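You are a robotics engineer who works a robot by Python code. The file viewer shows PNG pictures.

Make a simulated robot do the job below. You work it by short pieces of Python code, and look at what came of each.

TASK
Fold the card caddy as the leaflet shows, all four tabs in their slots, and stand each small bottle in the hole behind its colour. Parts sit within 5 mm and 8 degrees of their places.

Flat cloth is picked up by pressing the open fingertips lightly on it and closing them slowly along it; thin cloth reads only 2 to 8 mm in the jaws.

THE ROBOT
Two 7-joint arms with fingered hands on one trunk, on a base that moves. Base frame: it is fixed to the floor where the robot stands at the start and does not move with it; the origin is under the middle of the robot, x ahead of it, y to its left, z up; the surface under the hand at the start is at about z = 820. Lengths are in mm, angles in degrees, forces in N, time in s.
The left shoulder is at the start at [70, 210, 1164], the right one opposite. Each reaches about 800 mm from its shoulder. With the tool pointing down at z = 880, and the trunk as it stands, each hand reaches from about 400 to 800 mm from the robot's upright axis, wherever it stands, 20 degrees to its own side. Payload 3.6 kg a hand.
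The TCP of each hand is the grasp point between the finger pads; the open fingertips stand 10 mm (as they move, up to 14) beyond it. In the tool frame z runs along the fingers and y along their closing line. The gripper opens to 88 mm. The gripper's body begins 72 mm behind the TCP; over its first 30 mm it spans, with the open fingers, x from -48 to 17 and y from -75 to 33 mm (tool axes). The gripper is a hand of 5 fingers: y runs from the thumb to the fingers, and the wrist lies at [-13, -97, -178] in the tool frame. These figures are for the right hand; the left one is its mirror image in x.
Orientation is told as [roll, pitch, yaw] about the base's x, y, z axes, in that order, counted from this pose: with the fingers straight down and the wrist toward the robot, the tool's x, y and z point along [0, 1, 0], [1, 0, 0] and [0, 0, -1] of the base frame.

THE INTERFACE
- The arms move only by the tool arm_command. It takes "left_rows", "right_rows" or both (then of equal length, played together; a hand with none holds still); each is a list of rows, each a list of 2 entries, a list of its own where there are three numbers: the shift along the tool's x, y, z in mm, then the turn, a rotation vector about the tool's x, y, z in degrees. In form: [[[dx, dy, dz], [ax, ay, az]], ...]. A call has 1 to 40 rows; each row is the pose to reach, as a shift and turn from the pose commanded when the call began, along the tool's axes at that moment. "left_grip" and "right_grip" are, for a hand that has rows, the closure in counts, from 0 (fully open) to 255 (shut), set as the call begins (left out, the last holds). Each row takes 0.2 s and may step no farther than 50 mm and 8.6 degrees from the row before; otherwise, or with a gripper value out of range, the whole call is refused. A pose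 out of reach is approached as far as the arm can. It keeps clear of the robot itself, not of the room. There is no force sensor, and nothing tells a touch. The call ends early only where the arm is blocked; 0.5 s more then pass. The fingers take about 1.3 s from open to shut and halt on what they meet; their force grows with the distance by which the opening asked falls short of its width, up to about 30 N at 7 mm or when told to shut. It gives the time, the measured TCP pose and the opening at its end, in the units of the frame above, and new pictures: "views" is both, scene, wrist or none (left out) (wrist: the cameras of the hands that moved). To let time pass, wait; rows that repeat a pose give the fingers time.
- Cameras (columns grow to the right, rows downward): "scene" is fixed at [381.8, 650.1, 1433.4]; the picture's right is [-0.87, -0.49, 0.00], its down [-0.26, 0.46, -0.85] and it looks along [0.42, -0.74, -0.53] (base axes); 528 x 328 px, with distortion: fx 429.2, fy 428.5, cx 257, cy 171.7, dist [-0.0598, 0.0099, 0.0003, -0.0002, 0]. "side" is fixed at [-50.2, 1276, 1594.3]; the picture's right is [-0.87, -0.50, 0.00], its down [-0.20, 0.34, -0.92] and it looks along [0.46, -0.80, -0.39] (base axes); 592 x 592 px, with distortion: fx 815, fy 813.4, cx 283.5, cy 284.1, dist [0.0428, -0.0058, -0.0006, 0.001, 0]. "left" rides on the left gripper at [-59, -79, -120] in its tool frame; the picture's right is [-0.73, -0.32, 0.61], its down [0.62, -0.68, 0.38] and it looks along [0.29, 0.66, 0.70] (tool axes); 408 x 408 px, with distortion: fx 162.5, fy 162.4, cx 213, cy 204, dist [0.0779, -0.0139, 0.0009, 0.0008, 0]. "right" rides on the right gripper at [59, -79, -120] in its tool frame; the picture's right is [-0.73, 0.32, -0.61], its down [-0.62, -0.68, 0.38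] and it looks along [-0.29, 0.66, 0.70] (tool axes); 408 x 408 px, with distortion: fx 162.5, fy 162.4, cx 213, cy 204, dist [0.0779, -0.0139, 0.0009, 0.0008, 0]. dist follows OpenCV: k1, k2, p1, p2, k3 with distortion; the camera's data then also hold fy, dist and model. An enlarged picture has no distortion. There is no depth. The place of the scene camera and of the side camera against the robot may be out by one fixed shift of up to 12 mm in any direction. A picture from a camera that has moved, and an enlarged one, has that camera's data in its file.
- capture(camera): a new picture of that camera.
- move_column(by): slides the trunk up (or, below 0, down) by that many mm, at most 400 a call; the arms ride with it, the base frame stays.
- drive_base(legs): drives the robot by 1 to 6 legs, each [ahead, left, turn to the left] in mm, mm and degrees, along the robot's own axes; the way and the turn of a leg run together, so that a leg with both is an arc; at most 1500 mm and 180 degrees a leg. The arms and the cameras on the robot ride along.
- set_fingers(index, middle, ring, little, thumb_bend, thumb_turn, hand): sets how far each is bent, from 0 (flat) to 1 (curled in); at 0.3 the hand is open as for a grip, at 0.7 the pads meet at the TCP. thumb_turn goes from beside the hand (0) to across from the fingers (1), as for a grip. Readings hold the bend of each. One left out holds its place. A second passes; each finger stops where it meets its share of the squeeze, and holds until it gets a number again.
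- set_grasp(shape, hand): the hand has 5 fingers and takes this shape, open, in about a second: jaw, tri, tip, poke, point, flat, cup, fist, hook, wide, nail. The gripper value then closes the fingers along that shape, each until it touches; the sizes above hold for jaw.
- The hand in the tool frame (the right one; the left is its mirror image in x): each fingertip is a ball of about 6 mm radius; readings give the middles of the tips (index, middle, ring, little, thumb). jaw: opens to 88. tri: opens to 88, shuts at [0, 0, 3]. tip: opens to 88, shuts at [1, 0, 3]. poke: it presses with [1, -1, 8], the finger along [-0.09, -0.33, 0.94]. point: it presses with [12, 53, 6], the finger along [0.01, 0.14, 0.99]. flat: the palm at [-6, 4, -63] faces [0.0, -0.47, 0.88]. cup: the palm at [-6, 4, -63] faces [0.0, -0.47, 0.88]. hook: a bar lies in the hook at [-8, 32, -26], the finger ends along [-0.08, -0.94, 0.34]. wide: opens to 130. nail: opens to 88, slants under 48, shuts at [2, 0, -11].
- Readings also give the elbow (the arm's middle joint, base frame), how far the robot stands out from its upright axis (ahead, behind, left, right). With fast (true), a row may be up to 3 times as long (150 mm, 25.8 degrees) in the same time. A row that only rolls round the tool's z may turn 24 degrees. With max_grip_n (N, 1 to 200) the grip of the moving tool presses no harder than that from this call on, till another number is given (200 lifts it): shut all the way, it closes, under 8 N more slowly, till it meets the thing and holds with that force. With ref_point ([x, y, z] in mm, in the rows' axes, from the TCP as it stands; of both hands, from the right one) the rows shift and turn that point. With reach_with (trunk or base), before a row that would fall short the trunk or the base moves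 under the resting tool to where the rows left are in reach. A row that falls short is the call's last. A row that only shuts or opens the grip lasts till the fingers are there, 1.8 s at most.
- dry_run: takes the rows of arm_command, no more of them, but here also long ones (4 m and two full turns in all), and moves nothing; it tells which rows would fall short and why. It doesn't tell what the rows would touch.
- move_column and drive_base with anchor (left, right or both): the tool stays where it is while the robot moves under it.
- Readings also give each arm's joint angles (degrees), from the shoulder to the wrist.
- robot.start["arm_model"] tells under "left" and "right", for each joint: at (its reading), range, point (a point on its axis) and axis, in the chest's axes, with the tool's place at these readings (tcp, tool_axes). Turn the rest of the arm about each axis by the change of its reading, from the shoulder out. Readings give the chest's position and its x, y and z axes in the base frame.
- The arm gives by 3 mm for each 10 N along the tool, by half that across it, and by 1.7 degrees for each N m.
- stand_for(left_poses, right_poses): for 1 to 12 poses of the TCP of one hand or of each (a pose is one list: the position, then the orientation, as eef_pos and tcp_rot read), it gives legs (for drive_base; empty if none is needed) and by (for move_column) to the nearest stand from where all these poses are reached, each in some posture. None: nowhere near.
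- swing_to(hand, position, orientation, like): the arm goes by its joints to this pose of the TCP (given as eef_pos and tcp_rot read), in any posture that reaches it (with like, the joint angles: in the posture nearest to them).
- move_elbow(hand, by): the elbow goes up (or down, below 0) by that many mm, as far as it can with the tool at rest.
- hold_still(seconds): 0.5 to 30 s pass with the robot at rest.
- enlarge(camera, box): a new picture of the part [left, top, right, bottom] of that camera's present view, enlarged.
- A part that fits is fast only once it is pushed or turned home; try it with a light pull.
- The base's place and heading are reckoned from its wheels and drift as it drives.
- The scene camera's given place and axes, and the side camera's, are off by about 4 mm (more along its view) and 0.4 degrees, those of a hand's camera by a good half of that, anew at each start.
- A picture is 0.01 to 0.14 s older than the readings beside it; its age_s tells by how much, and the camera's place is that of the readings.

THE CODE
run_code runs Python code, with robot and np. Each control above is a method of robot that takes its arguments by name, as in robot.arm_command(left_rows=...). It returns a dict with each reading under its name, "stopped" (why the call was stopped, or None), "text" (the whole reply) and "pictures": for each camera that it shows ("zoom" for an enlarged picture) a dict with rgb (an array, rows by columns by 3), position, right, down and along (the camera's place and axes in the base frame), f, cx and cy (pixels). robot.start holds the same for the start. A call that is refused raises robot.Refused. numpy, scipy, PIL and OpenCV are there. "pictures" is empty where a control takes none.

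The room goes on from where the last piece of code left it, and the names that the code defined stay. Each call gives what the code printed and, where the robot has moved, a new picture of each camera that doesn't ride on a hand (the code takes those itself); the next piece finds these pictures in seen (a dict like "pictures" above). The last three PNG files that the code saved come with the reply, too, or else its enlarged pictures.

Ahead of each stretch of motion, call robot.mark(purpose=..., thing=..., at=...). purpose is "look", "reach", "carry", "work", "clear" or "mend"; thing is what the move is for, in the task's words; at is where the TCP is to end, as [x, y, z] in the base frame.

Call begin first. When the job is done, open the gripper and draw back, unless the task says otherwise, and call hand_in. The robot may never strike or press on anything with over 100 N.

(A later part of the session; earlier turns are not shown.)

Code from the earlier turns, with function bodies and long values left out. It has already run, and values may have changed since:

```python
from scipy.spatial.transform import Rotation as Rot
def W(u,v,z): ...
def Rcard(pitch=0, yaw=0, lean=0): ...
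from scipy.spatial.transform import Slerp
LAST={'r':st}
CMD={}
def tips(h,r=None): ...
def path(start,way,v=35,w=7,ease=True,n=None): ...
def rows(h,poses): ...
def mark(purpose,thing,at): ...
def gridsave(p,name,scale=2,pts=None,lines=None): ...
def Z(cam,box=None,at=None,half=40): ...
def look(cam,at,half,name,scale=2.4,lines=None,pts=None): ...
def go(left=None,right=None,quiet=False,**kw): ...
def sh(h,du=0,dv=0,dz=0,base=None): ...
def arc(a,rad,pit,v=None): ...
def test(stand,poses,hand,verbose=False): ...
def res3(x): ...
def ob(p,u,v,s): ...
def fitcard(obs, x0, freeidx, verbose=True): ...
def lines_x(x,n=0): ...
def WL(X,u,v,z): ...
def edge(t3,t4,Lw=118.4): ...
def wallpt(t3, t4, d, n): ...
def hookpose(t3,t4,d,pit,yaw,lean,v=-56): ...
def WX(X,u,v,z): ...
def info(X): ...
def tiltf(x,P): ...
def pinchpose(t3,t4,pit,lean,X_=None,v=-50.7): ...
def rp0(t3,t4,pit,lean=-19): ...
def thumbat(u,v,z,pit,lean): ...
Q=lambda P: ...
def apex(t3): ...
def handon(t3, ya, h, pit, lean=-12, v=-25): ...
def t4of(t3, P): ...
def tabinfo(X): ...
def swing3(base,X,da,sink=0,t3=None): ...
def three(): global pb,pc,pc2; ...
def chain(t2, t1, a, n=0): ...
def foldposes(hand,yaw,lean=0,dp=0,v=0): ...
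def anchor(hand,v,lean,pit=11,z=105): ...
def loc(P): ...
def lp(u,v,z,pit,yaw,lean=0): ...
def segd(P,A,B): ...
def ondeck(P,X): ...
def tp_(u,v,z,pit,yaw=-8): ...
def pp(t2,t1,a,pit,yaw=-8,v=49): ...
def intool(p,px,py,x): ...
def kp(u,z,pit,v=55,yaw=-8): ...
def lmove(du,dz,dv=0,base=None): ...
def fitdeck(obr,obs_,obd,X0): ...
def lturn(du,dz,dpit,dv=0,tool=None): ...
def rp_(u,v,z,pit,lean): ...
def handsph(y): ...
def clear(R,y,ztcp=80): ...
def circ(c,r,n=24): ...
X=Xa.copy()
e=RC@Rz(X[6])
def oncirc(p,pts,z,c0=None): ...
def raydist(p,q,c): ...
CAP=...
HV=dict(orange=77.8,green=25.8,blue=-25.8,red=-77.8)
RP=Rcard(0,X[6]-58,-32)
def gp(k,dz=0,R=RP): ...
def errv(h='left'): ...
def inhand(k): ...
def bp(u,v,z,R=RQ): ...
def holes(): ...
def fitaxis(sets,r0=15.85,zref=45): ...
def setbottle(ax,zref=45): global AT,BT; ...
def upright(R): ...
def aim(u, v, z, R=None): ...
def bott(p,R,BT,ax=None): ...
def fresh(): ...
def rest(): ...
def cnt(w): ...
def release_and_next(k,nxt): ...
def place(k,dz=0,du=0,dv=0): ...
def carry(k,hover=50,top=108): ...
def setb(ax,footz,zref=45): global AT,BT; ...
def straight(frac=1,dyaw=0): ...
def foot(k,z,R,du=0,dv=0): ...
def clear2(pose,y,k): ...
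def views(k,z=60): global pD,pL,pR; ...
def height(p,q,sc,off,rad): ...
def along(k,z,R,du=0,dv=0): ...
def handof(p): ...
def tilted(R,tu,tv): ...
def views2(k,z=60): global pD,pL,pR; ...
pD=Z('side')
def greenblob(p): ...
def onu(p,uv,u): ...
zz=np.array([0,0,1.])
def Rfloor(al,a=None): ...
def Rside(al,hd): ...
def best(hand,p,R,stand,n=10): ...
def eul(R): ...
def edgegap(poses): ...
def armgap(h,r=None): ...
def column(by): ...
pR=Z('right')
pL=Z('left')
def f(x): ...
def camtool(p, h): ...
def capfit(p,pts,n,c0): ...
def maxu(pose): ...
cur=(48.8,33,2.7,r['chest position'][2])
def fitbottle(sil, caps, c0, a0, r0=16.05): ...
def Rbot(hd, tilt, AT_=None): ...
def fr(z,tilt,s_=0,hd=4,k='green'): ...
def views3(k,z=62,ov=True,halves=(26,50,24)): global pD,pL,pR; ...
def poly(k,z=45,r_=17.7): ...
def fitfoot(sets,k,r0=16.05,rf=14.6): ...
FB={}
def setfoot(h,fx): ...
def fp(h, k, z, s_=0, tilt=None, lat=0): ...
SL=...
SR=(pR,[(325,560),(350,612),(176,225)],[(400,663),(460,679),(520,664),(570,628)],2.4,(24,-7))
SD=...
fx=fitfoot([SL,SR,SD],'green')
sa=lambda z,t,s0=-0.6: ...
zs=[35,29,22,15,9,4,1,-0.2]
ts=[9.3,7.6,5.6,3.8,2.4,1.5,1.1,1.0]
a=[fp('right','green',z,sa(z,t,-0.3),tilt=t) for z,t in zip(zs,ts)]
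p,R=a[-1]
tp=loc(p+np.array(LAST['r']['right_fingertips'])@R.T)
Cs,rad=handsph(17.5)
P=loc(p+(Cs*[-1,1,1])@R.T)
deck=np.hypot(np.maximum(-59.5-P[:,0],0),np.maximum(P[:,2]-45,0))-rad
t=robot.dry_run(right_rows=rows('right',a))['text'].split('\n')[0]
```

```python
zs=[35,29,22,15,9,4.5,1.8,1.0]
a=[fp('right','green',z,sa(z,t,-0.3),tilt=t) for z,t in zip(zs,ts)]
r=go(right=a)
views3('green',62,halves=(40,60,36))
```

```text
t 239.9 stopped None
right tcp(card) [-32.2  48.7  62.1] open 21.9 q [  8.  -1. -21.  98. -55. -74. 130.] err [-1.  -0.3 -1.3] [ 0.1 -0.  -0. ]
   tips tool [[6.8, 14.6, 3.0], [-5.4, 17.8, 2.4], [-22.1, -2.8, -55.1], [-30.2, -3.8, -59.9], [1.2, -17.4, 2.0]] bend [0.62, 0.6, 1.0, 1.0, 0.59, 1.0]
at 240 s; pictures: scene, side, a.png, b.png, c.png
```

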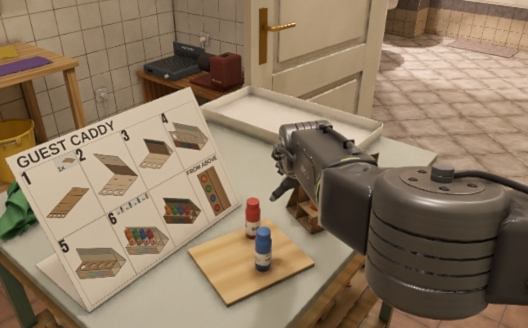

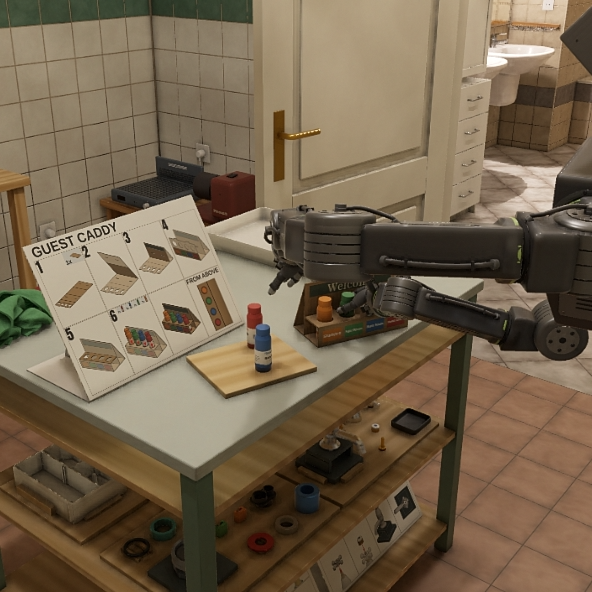

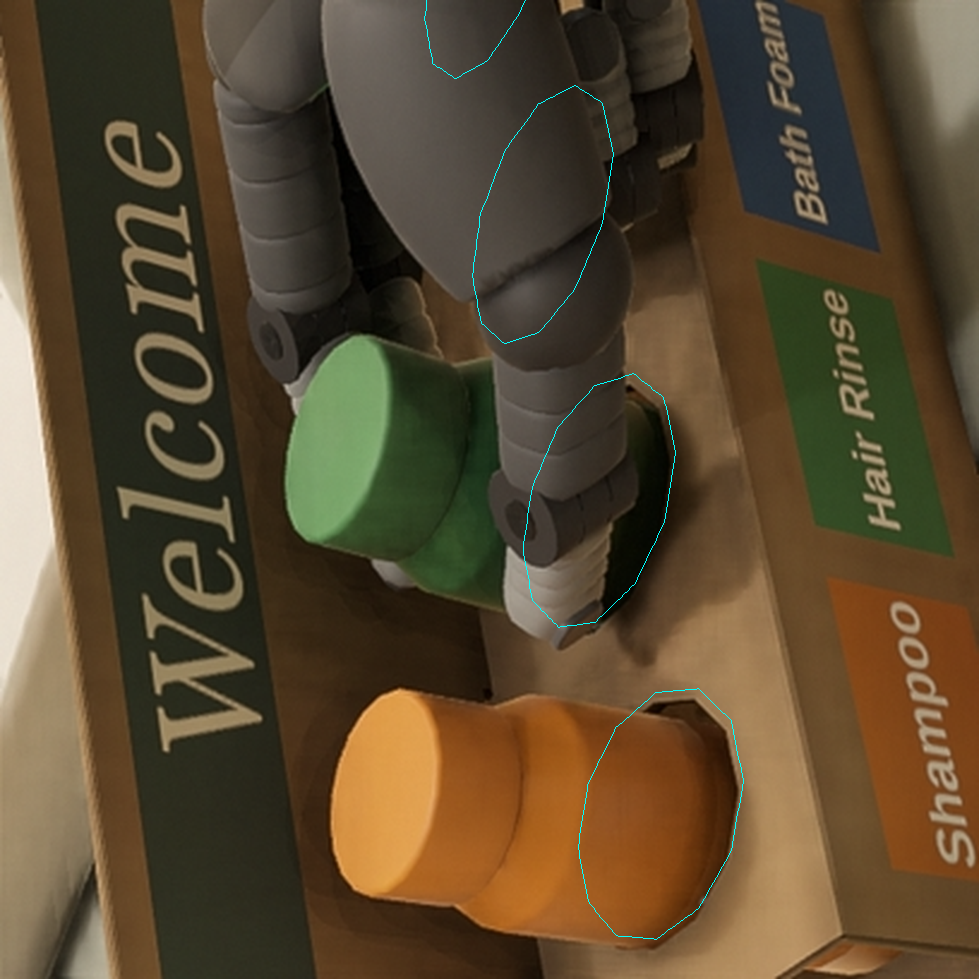

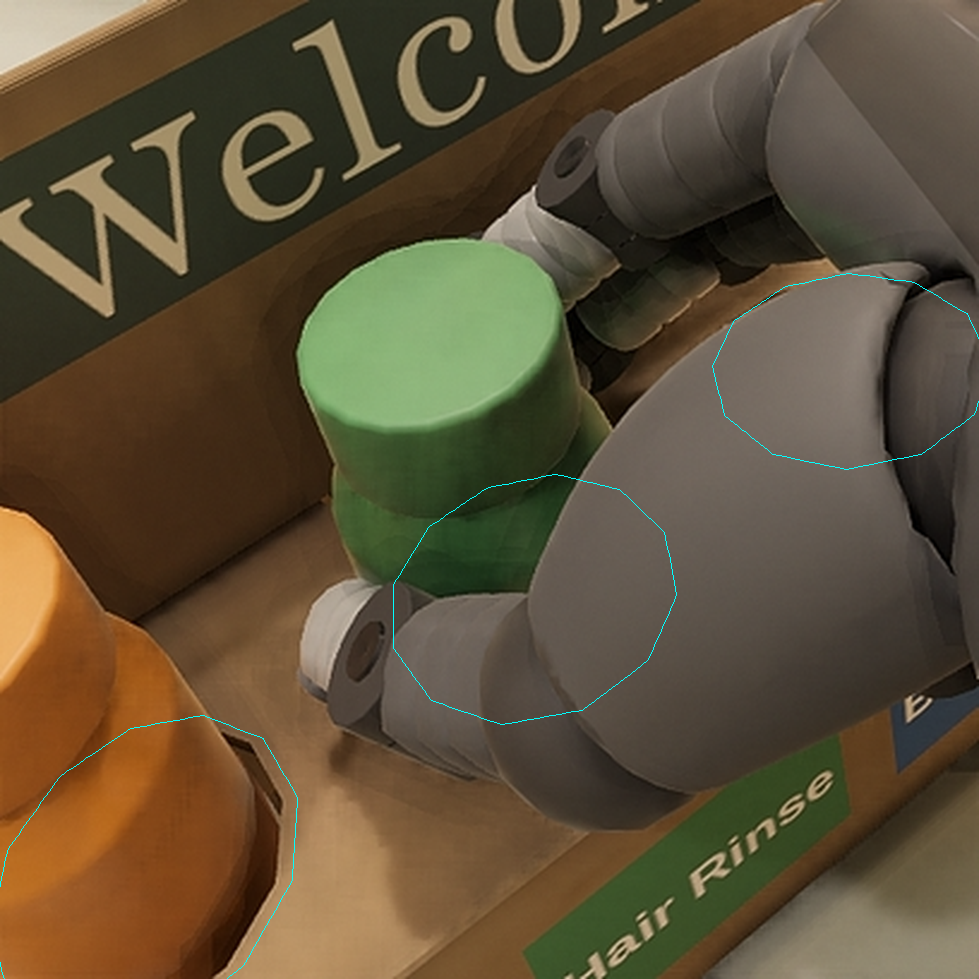

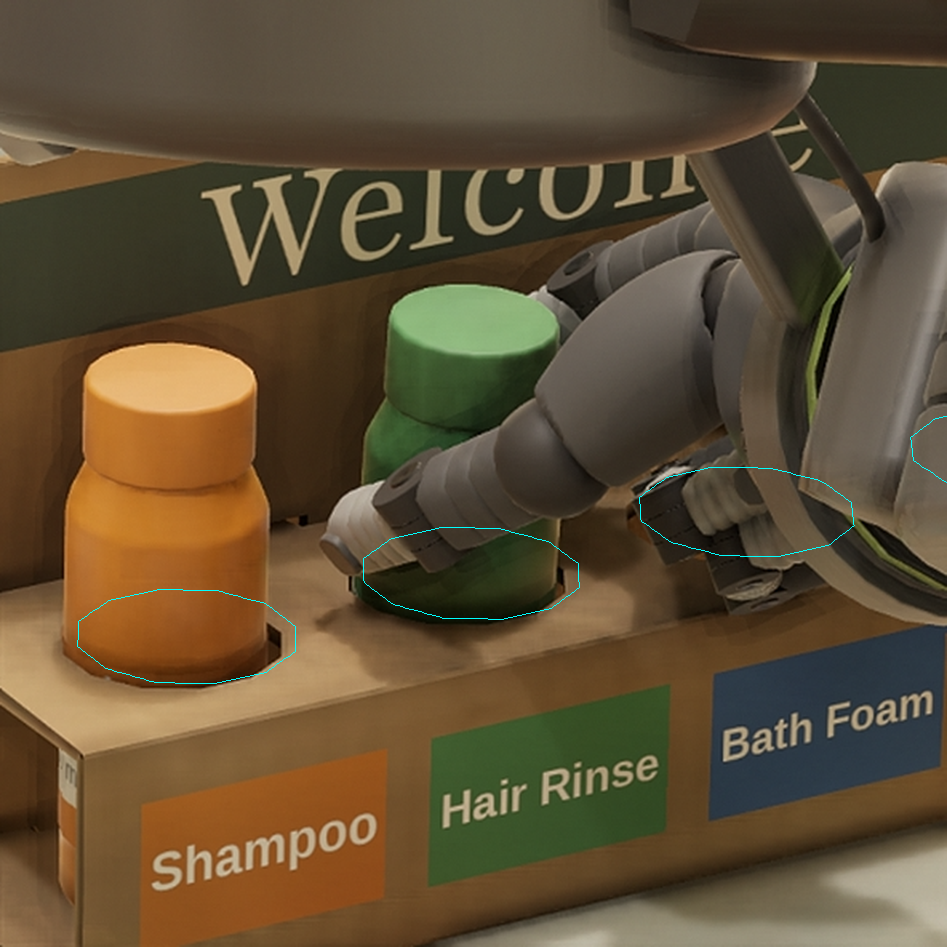

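```python
p,R=CMD['right']; Rpark=rp_(-48,-200,105,0,-53)
Rm=Slerp([0,1],Rot.from_matrix([R,Rpark[1]]))([0.12,0.5]).as_matrix()
wr=[(p+[0,0,42]-e[:,0]*2,R),(WX(X,-55,0,125),Rm[0]),(WX(X,-62,-100,125),Rm[1]),Rpark]
GC=np.array([0.8,0,3.6])
g=gp('blue'); g=(g[0]+[0,0,-0.6],g[1])
wl=[(g[0]+[0,0,28],RP),g]
ar_=path(CMD['right'],wr,v=26,w=7.5); al_=path(CMD['left'],wl,n=10,v=20); print(len(ar_))
al_=[CMD['left']]*(len(ar_)-10)+al_
print(test(cur,ar_,'right'),test(cur,al_,'left'))
print(robot.dry_run(right_rows=rows('right',ar_),left_rows=rows('left',al_))['text'].split('\n')[0])
for ln in(-32,-41):
    R_=Rcard(0,X[6]-63,ln); print(ln,test(cur,[(WX(X,-35,HV[k],z),R_) for k in('blue','red') for z in(190,135,88)],'left'))
```

```text
14
[12. 11. 11. 12. 13. 15. 13. 10.  9.  9. 11. 14. 18. 22.] [42. 37. 35. 34. 34. 34. 34. 34. 34. 35. 35. 35. 36. 36.]
every row is in reach
-32 [20. 19. 18. 13. 12. 11.]
-41 [22. 21. 20. 14. 14. 13.]
at 240 s; pictures: scene, side
```

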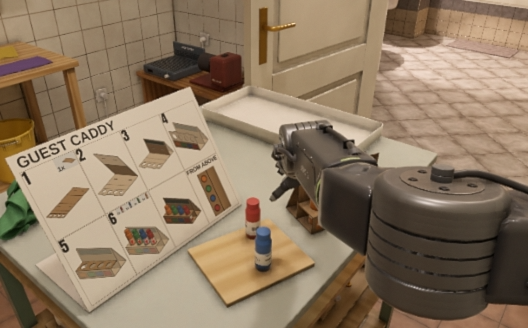

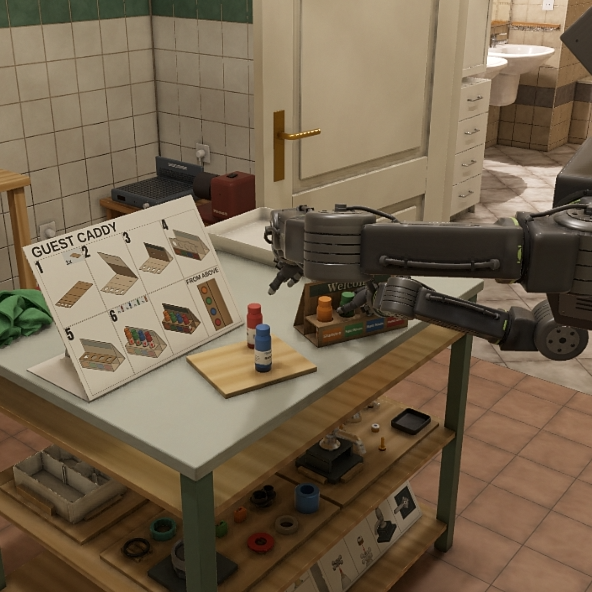

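```python
wr=[(p+[0,0,26]-e[:,0]*1,R),(p+[0,0,52]-e[:,0]*3,R),(WX(X,-55,0,130),Rm[0]),(WX(X,-62,-100,125),Rm[1]),Rpark]
ar_=path(CMD['right'],wr,v=26,w=7.5); al_=path(CMD['left'],wl,n=10,v=20); al_=[CMD['left']]*(len(ar_)-10)+al_
mark('clear','green bottle',Rpark[0])
r=go(right=[CMD['right']],right_grip=cnt(31))
mark('reach','blue bottle',g[0])
r=go(right=ar_,left=al_)
pL=Z('left',box=[180,180,300,300]); gridsave(pL,'a.png',2.4,lines=[circ(W(*CAP['blue']),13.3)],pts=tips('left'))
pR=Z('right'); gridsave(pR,'b.png',2.4,lines=[poly(k) for k in HV])
ph,Rh=camtool(None,'left'); print('cap centre in tool',Rh.T@(W(*CAP['blue'][:2],91.2)-ph))
```

```text
t 241.3 stopped None
right tcp(card) [-31.8  48.5  60.3] open 30.5 q [  8.  -1. -21.  98. -55. -74. 130.] err [-0.5 -0.6 -3.1] [-0.   0.1  0.1]
   tips tool [[7.4, 21.9, 3.5], [-6.0, 21.5, 2.7], [-21.0, -5.1, -50.0], [-31.6, -6.0, -55.3], [0.3, -22.8, 2.3]] bend [0.56, 0.56, 0.98, 0.99, 0.56, 1.0]
t 245.7 stopped None
left tcp(card) [-23.5 288.   92. ] open 42.2 q [  79.   30. -101.   76.  103.  -26.  -70.] err [-1.  -0.5 -1.3] [-0.2  0.1  0.1]
   tips tool [[-8.1, 27.6, 2.5], [6.3, 27.2, 2.6], [20.7, -5.7, -46.9], [31.2, -6.7, -51.8], [-0.3, -28.6, 2.9]] bend [0.51, 0.51, 0.95, 0.96, 0.51, 1.0]
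right tcp(card) [-139.9 -156.   103.5] open 31.5 q [-52.  59.  24. 123.  30. -15.  94.] err [-1.5  0.2 -1.5] [-0.1 -0.3 -0.3]
   tips tool [[7.4, 21.9, 3.5], [-6.8, 21.3, 3.3], [-20.8, -5.6, -47.4], [-30.0, -7.0, -51.6], [0.3, -22.8, 2.3]] bend [0.56, 0.56, 0.95, 0.96, 0.56, 1.0]
cap centre in tool [ 2.  -0.2  3.4]
at 246 s; pictures: scene, side, a.png, b.png
```

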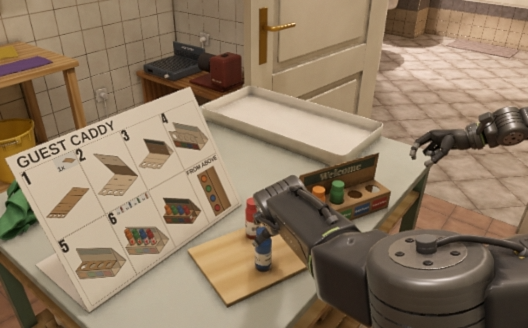

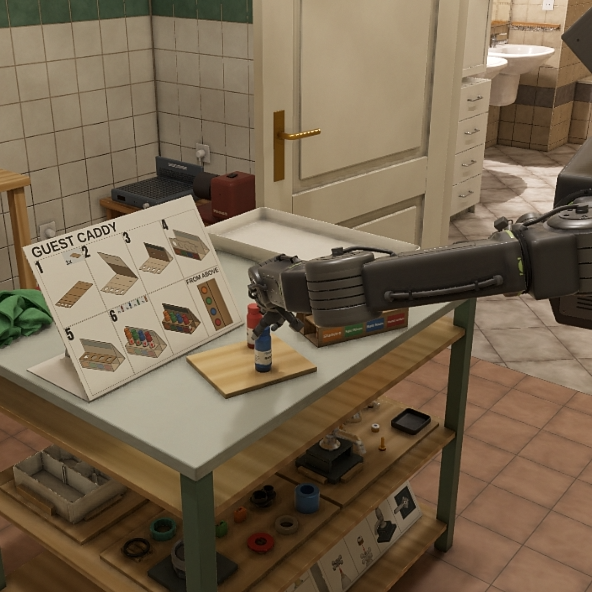

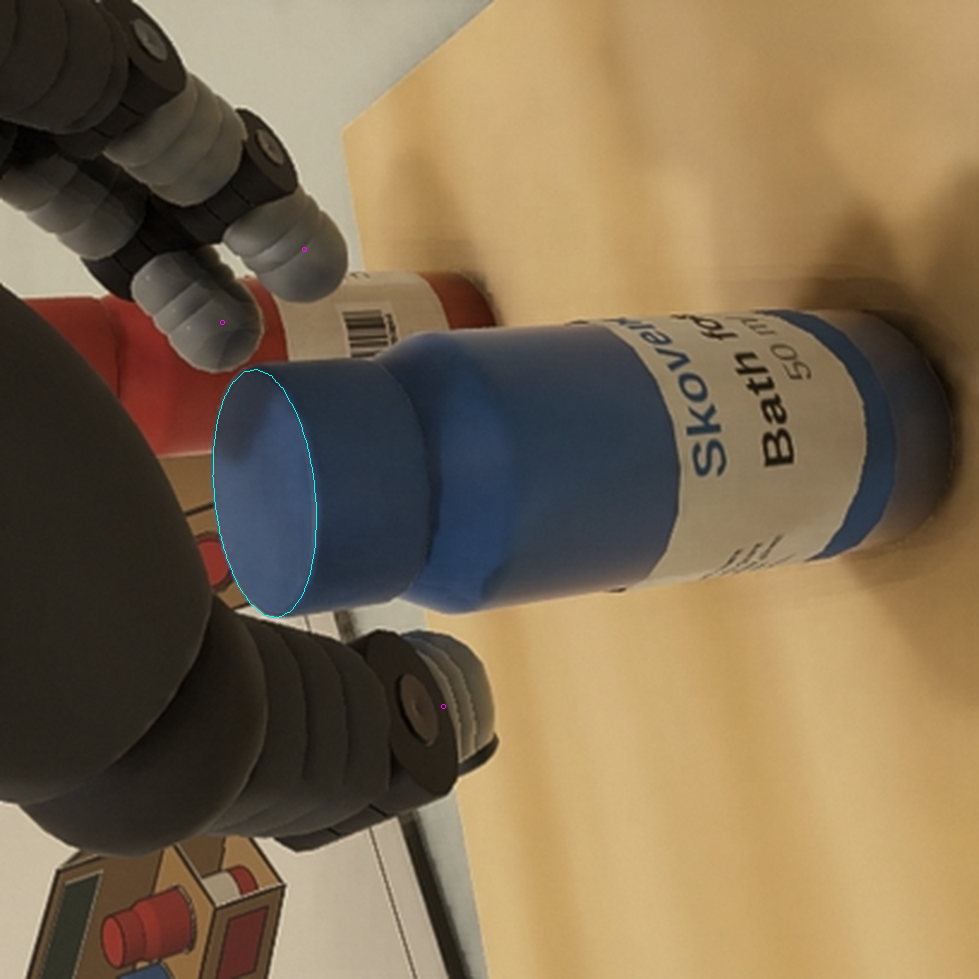

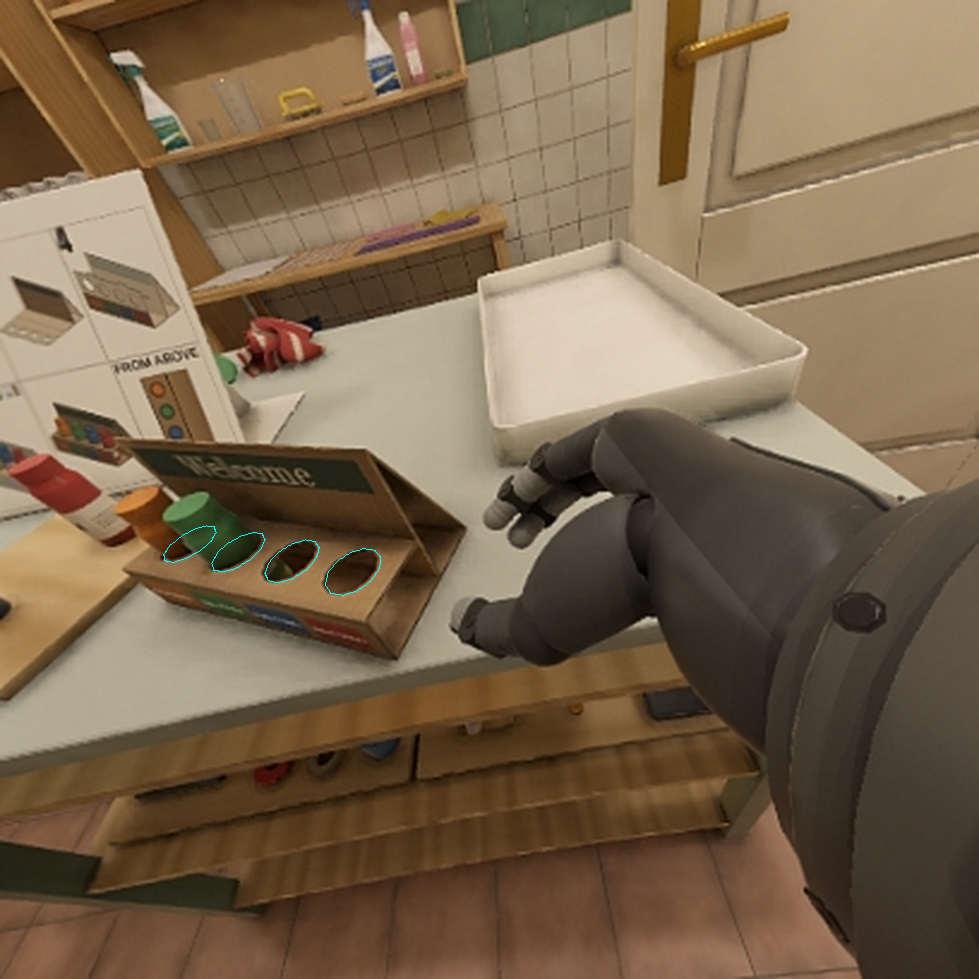

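```python
def pick(k):
    r=go(left=[CMD['left']],left_grip=cnt(11),max_grip_n=12)
    assert 12<r['left_opening']<26
    p,R=CMD['left']; FB['left']=(R.T@(W(*CAP[k][:2],8)-p)+[0,-1,0],R.T@zz)
def carry(k,top=110,hover=55):
    p,R=CMD['left']; B,A=FB['left']; Rq=Rcard(0,X[6]-63,-41); a=Rq@A; d=np.array([a[0],a[1],0]); d/=np.linalg.norm(d)
    at=lambda z,s_,dv=0:(WX(X,-30.3,HV[k]+dv,z)-d*s_-Rq@B,Rq)
    q=at(top,0)[0]; D=q-p; h=D[2]; D[2]=0; D/=np.linalg.norm(D)
    Rm=Slerp([0,1],Rot.from_matrix([R,Rq]))([0.25]).as_matrix()[0]
    way=[(p+[0,0,0.42*h],R),(p+[0,0,h-4]+D*40,Rm),at(top,-6,35),at(top-24,-2),at(hover,2.5)]
    path_=path(CMD['left'],way,v=27); print(len(path_),[loc(x[0]+x[1]@B)[0].round().tolist() for x in path_])
    t=robot.dry_run(left_rows=rows('left',path_))['text'].split('\n')[0]; print(t); assert 'every row' in t
    mark('carry',k+' bottle',WX(X,-30.3,HV[k],86))
    return go(left=path_)
pick('blue'); r=carry('blue')
views3('blue',72,halves=(62,40,34))
```

```text
t 247.2 stopped None
left tcp(card) [-23.4 287.7  91.9] open 19.7 q [  79.   30. -101.   76.  103.  -26.  -70.] err [-1.  -0.8 -1.4] [-0.1  0.1  0.1]
   tips tool [[-8.0, 15.8, 2.5], [6.4, 15.8, 2.8], [20.4, -5.5, -51.9], [30.2, -5.9, -56.7], [-0.4, -17.3, 2.3]] bend [0.61, 0.61, 0.99, 1.0, 0.61, 1.0]
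19 [[-107.0, 258.0, 23.0], [-107.0, 258.0, 39.0], [-106.0, 257.0, 57.0], [-103.0, 249.0, 79.0], [-99.0, 233.0, 98.0], [-94.0, 216.0, 105.0], [-88.0, 198.0, 106.0], [-82.0, 175.0, 107.0], [-74.0, 151.0, 108.0], [-66.0, 124.0, 108.0], [-59.0, 97.0, 109.0], [-51.0, 71.0, 109.0], [-45.0, 46.0, 110.0], [-39.0, 24.0, 110.0], [-35.0, 4.0, 110.0], [-33.0, -17.0, 100.0], [-32.0, -27.0, 86.0], [-31.0, -26.0, 71.0], [-28.0, -25.0, 55.0]]
every row is in reach
t 251.6 stopped None
left tcp(card) [-68.6  -4.1 136.7] open 19.6 q [ 78.  -2. -98.  81.  42. -37.  -8.] err [ 1.  -0.5 -2.1] [-0.1 -0.1  0. ]
   tips tool [[-6.8, 16.4, 2.8], [6.4, 15.8, 2.8], [20.9, -3.0, -55.2], [31.2, -3.9, -59.0], [0.9, -17.3, 2.0]] bend [0.61, 0.61, 1.0, 1.0, 0.61, 1.0]
at 252 s; pictures: scene, side, a.png, b.png, c.png
```

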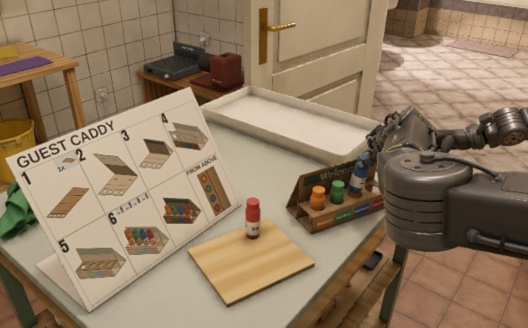

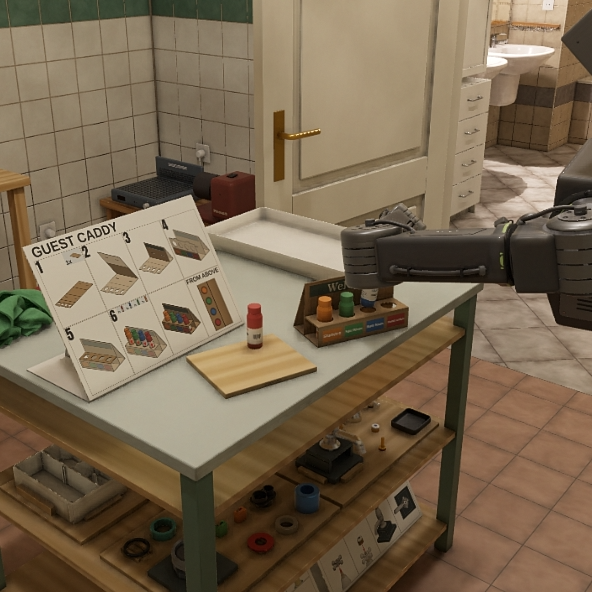

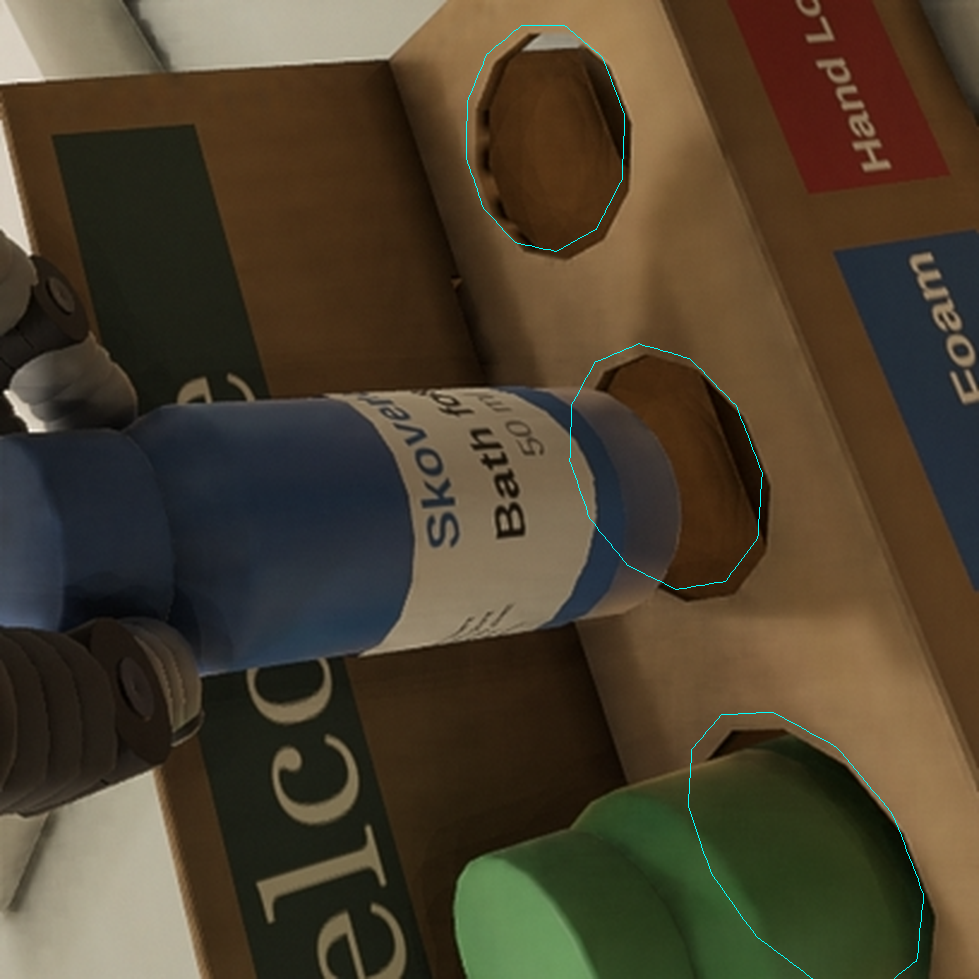

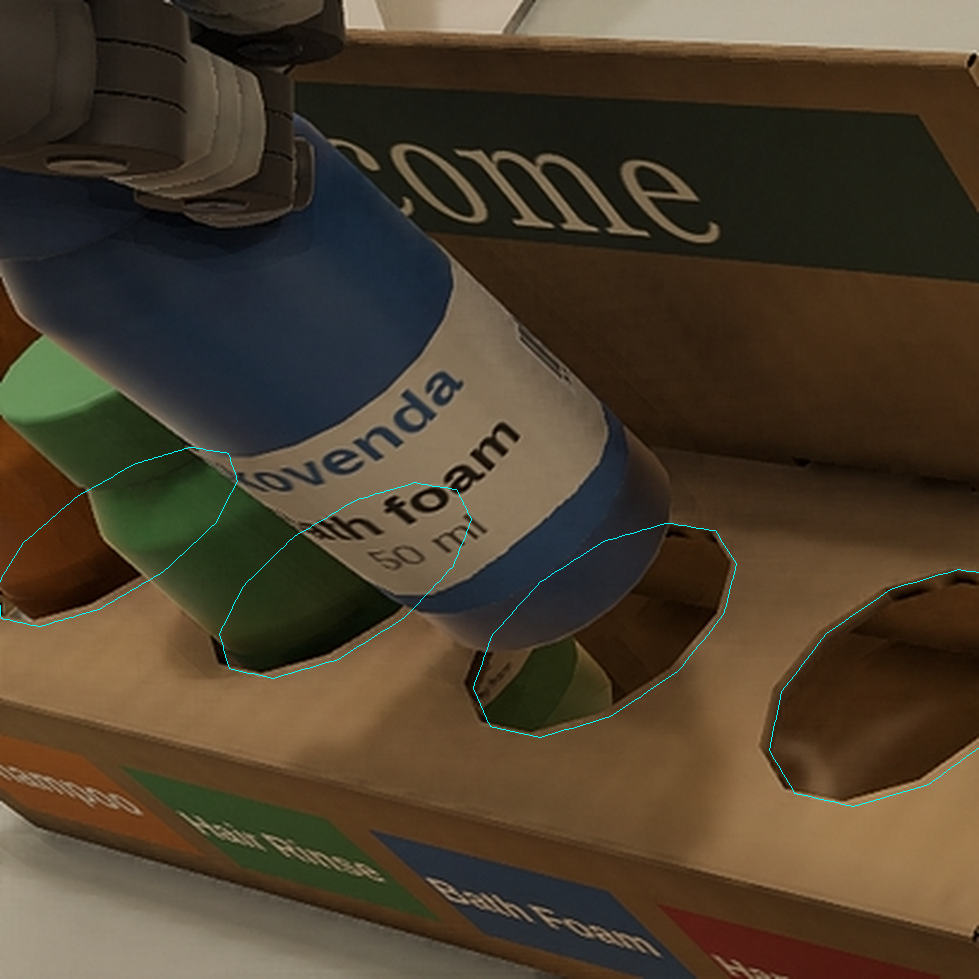

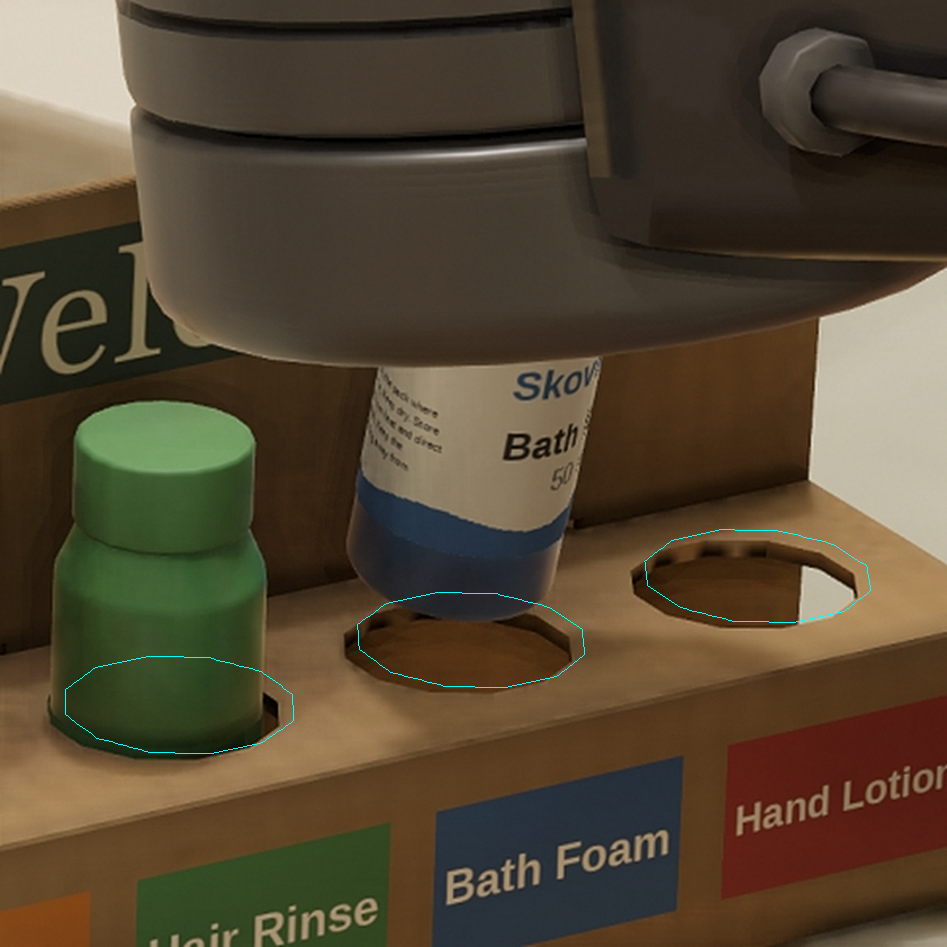

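```python
SL=(pL,[(190,404),(330,395),(460,388),(570,388),(240,668),(360,655),(480,637),(590,618)],[(640,418),(675,475),(679,545),(645,600)],2.4,(-9,-10))
SR=(pR,[(340,153),(450,261),(560,368),(650,457),(40,335),(180,437),(300,527),(430,623)],[(668,520),(630,590),(570,634),(500,650)],2.4,(6,2))
SD=(pD,[(378,380),(360,480),(348,540),(600,370),(575,490),(557,565)],[(365,583),(415,612),(470,620),(525,610)],1.6,(14,-7))
fx=fitfoot([SL,SR,SD],'blue'); fitfoot([SL,SD],'blue'); fitfoot([SL,SR],'blue'); fitfoot([SR,SD],'blue')
print(LAST['r']['left_elbow'])
```

```text
foot off centre [2.5 0.6] z 56.7 tilt [-7.4 -4.5] rms 0.28
foot off centre [2.3 0.7] z 56.9 tilt [-8.5 -4.3] rms 0.22
foot off centre [2.7 0.8] z 56.7 tilt [-7.5 -4.6] rms 0.24
foot off centre [2.5 0.6] z 56.7 tilt [-7.5 -4.8] rms 0.28
[409.5, 221.6, 1152.3]
at 252 s; pictures: none, as the robot has not moved
```

```python
setfoot('left',fx)
r=go(left=[fp('left','blue',z,2.2) for z in(51.5,47.5,46)])
views3('blue',58,halves=(52,30,28))
```

```text
t 252.7 stopped None
left tcp(card) [-69.7  -0.8 125.9] open 19.6 q [ 76.  -1. -98.  81.  40. -37.  -7.] err [ 0.2  2.2 -2.2] [-0.1 -0.1  0. ]
   tips tool [[-6.8, 16.4, 2.8], [6.4, 15.8, 2.8], [20.9, -3.0, -55.2], [31.2, -3.9, -59.0], [0.9, -17.3, 2.0]] bend [0.61, 0.61, 1.0, 1.0, 0.61, 1.0]
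at 253 s; pictures: scene, side, a.png, b.png, c.png
```

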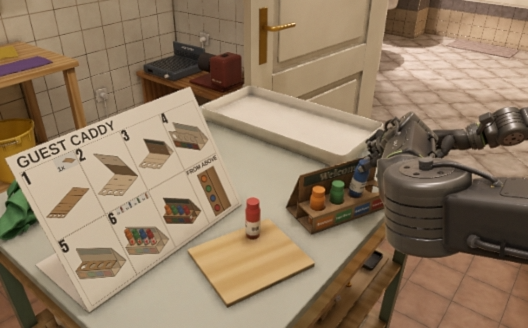

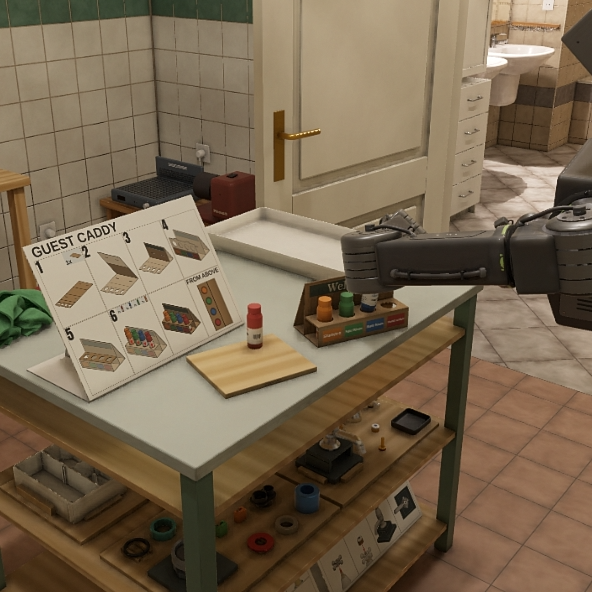

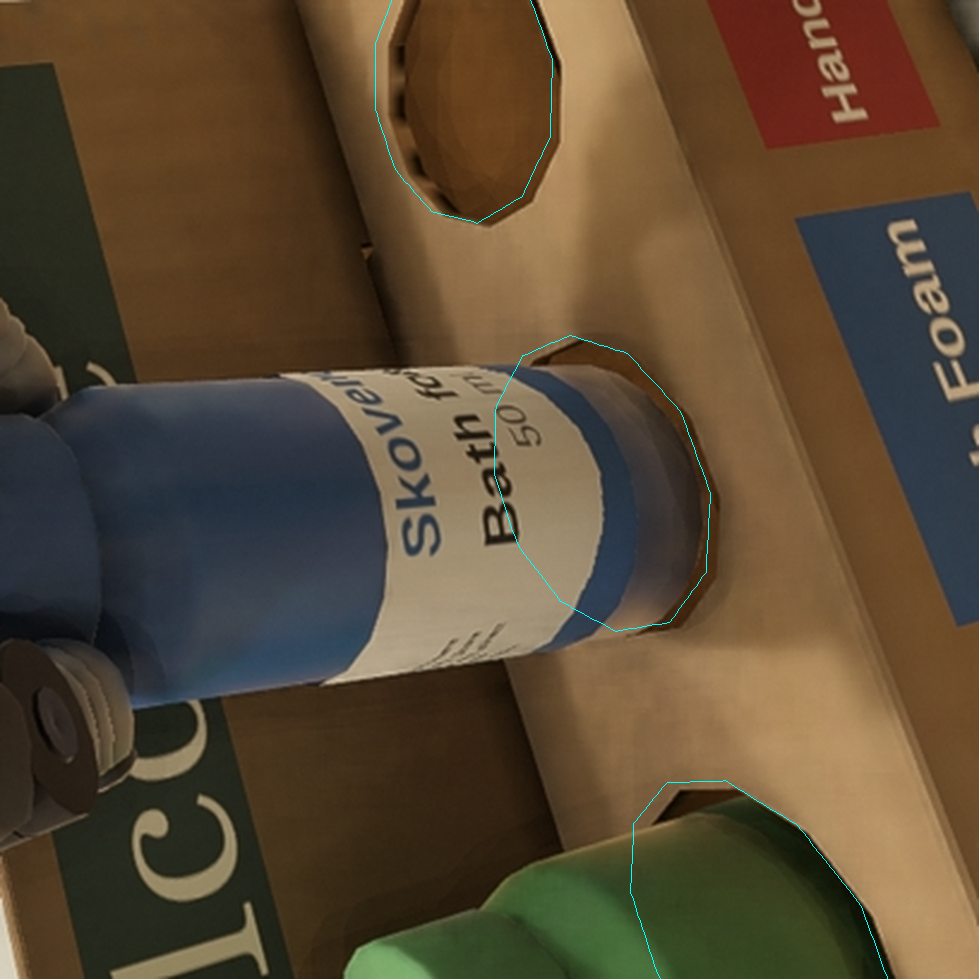

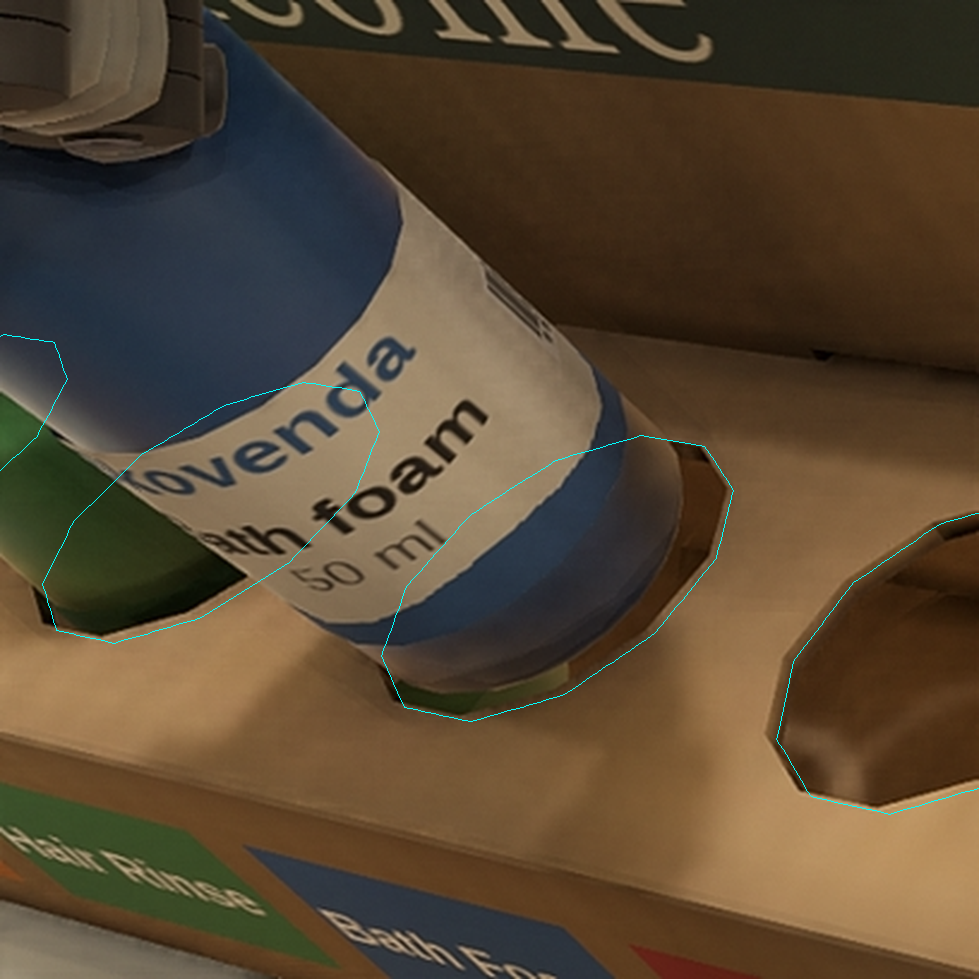

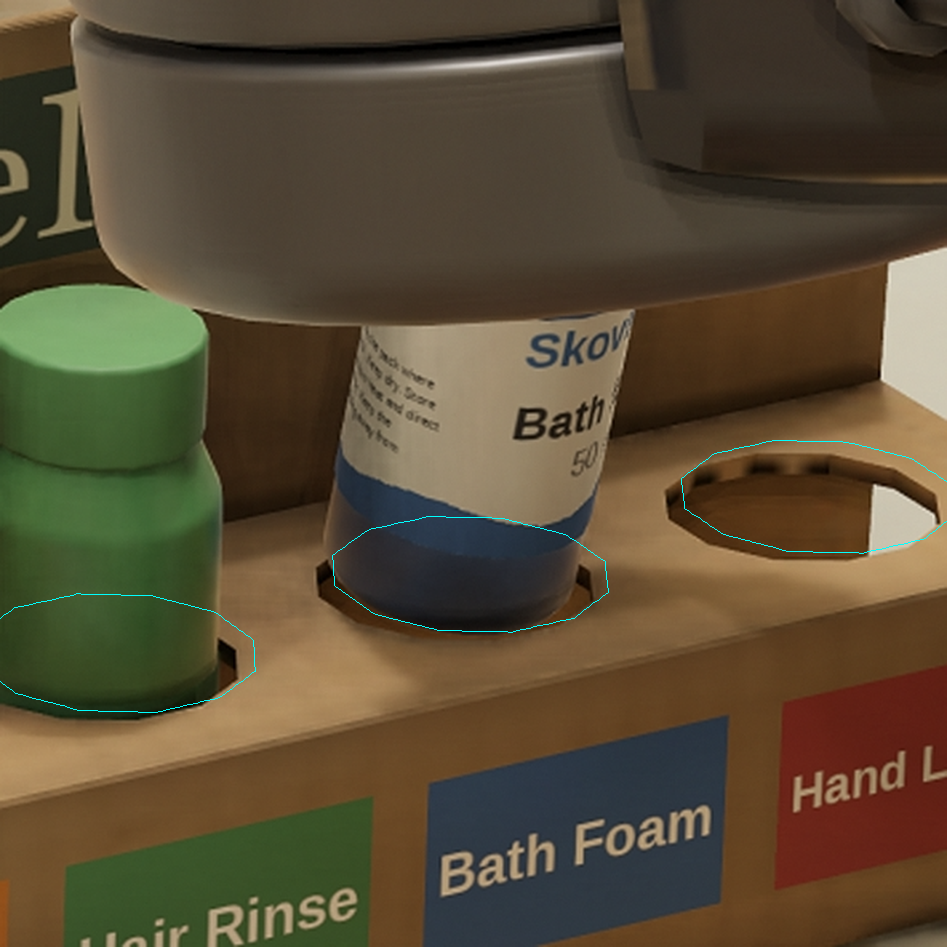

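```python
SL=(pL,[(120,385),(280,376),(430,367),(570,365),(170,701),(320,684),(470,664),(600,637)],[(650,398),(690,455),(702,540),(675,605)],2.4,(-10,-3))
SR=(pR,[(260,60),(380,165),(520,293),(640,412),(20,407),(110,470),(240,566),(350,644)],[(680,520),(630,610),(560,666),(470,692)],2.4,(8,3))
SD=(pD,[(362,335),(338,460),(324,545),(632,330),(600,480),(579,565)],[(345,580),(400,614),(470,627),(535,618)],1.6,(16,-7))
fx=fitfoot([SL,SR,SD],'blue'); fitfoot([SL,SD],'blue'); fitfoot([SL,SR],'blue'); fitfoot([SR,SD],'blue')
if np.linalg.norm(fx[:2]-[-30.3+1.9,HV['blue']+1.15])<1.8 and 44.5<fx[2]<47.6:
    setfoot('left',fx)
    r=go(left=[fp('left','blue',45.6,0.3),fp('left','blue',45,-0.7)]+[fp('left','blue',z,sa(z,8.7)) for z in(42.5,39.5)])
    views3('blue',58,halves=(52,30,28))
```

```text
foot off centre [0.2 0.9] z 46.6 tilt [-7.6 -4.3] rms 0.24
foot off centre [-0.3  1.2] z 47.1 tilt [-7.8 -4.5] rms 0.23
foot off centre [0.5 1.2] z 46.3 tilt [-7.8 -4.5] rms 0.2
foot off centre [0.3 0.8] z 46.7 tilt [-7.8 -4.5] rms 0.18
t 253.8 stopped None
left tcp(card) [-69.9  -4.5 119.9] open 19.6 q [ 73.  -2. -95.  80.  39. -38. -11.] err [ 0.5 -0.7 -1.1] [-0.1 -0.1  0. ]
   tips tool [[-6.8, 16.4, 2.8], [6.4, 15.8, 2.8], [20.9, -3.0, -55.2], [31.2, -3.9, -59.0], [0.9, -17.3, 2.0]] bend [0.61, 0.61, 1.0, 1.0, 0.61, 1.0]
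at 254 s; pictures: scene, side, a.png, b.png, c.png
```

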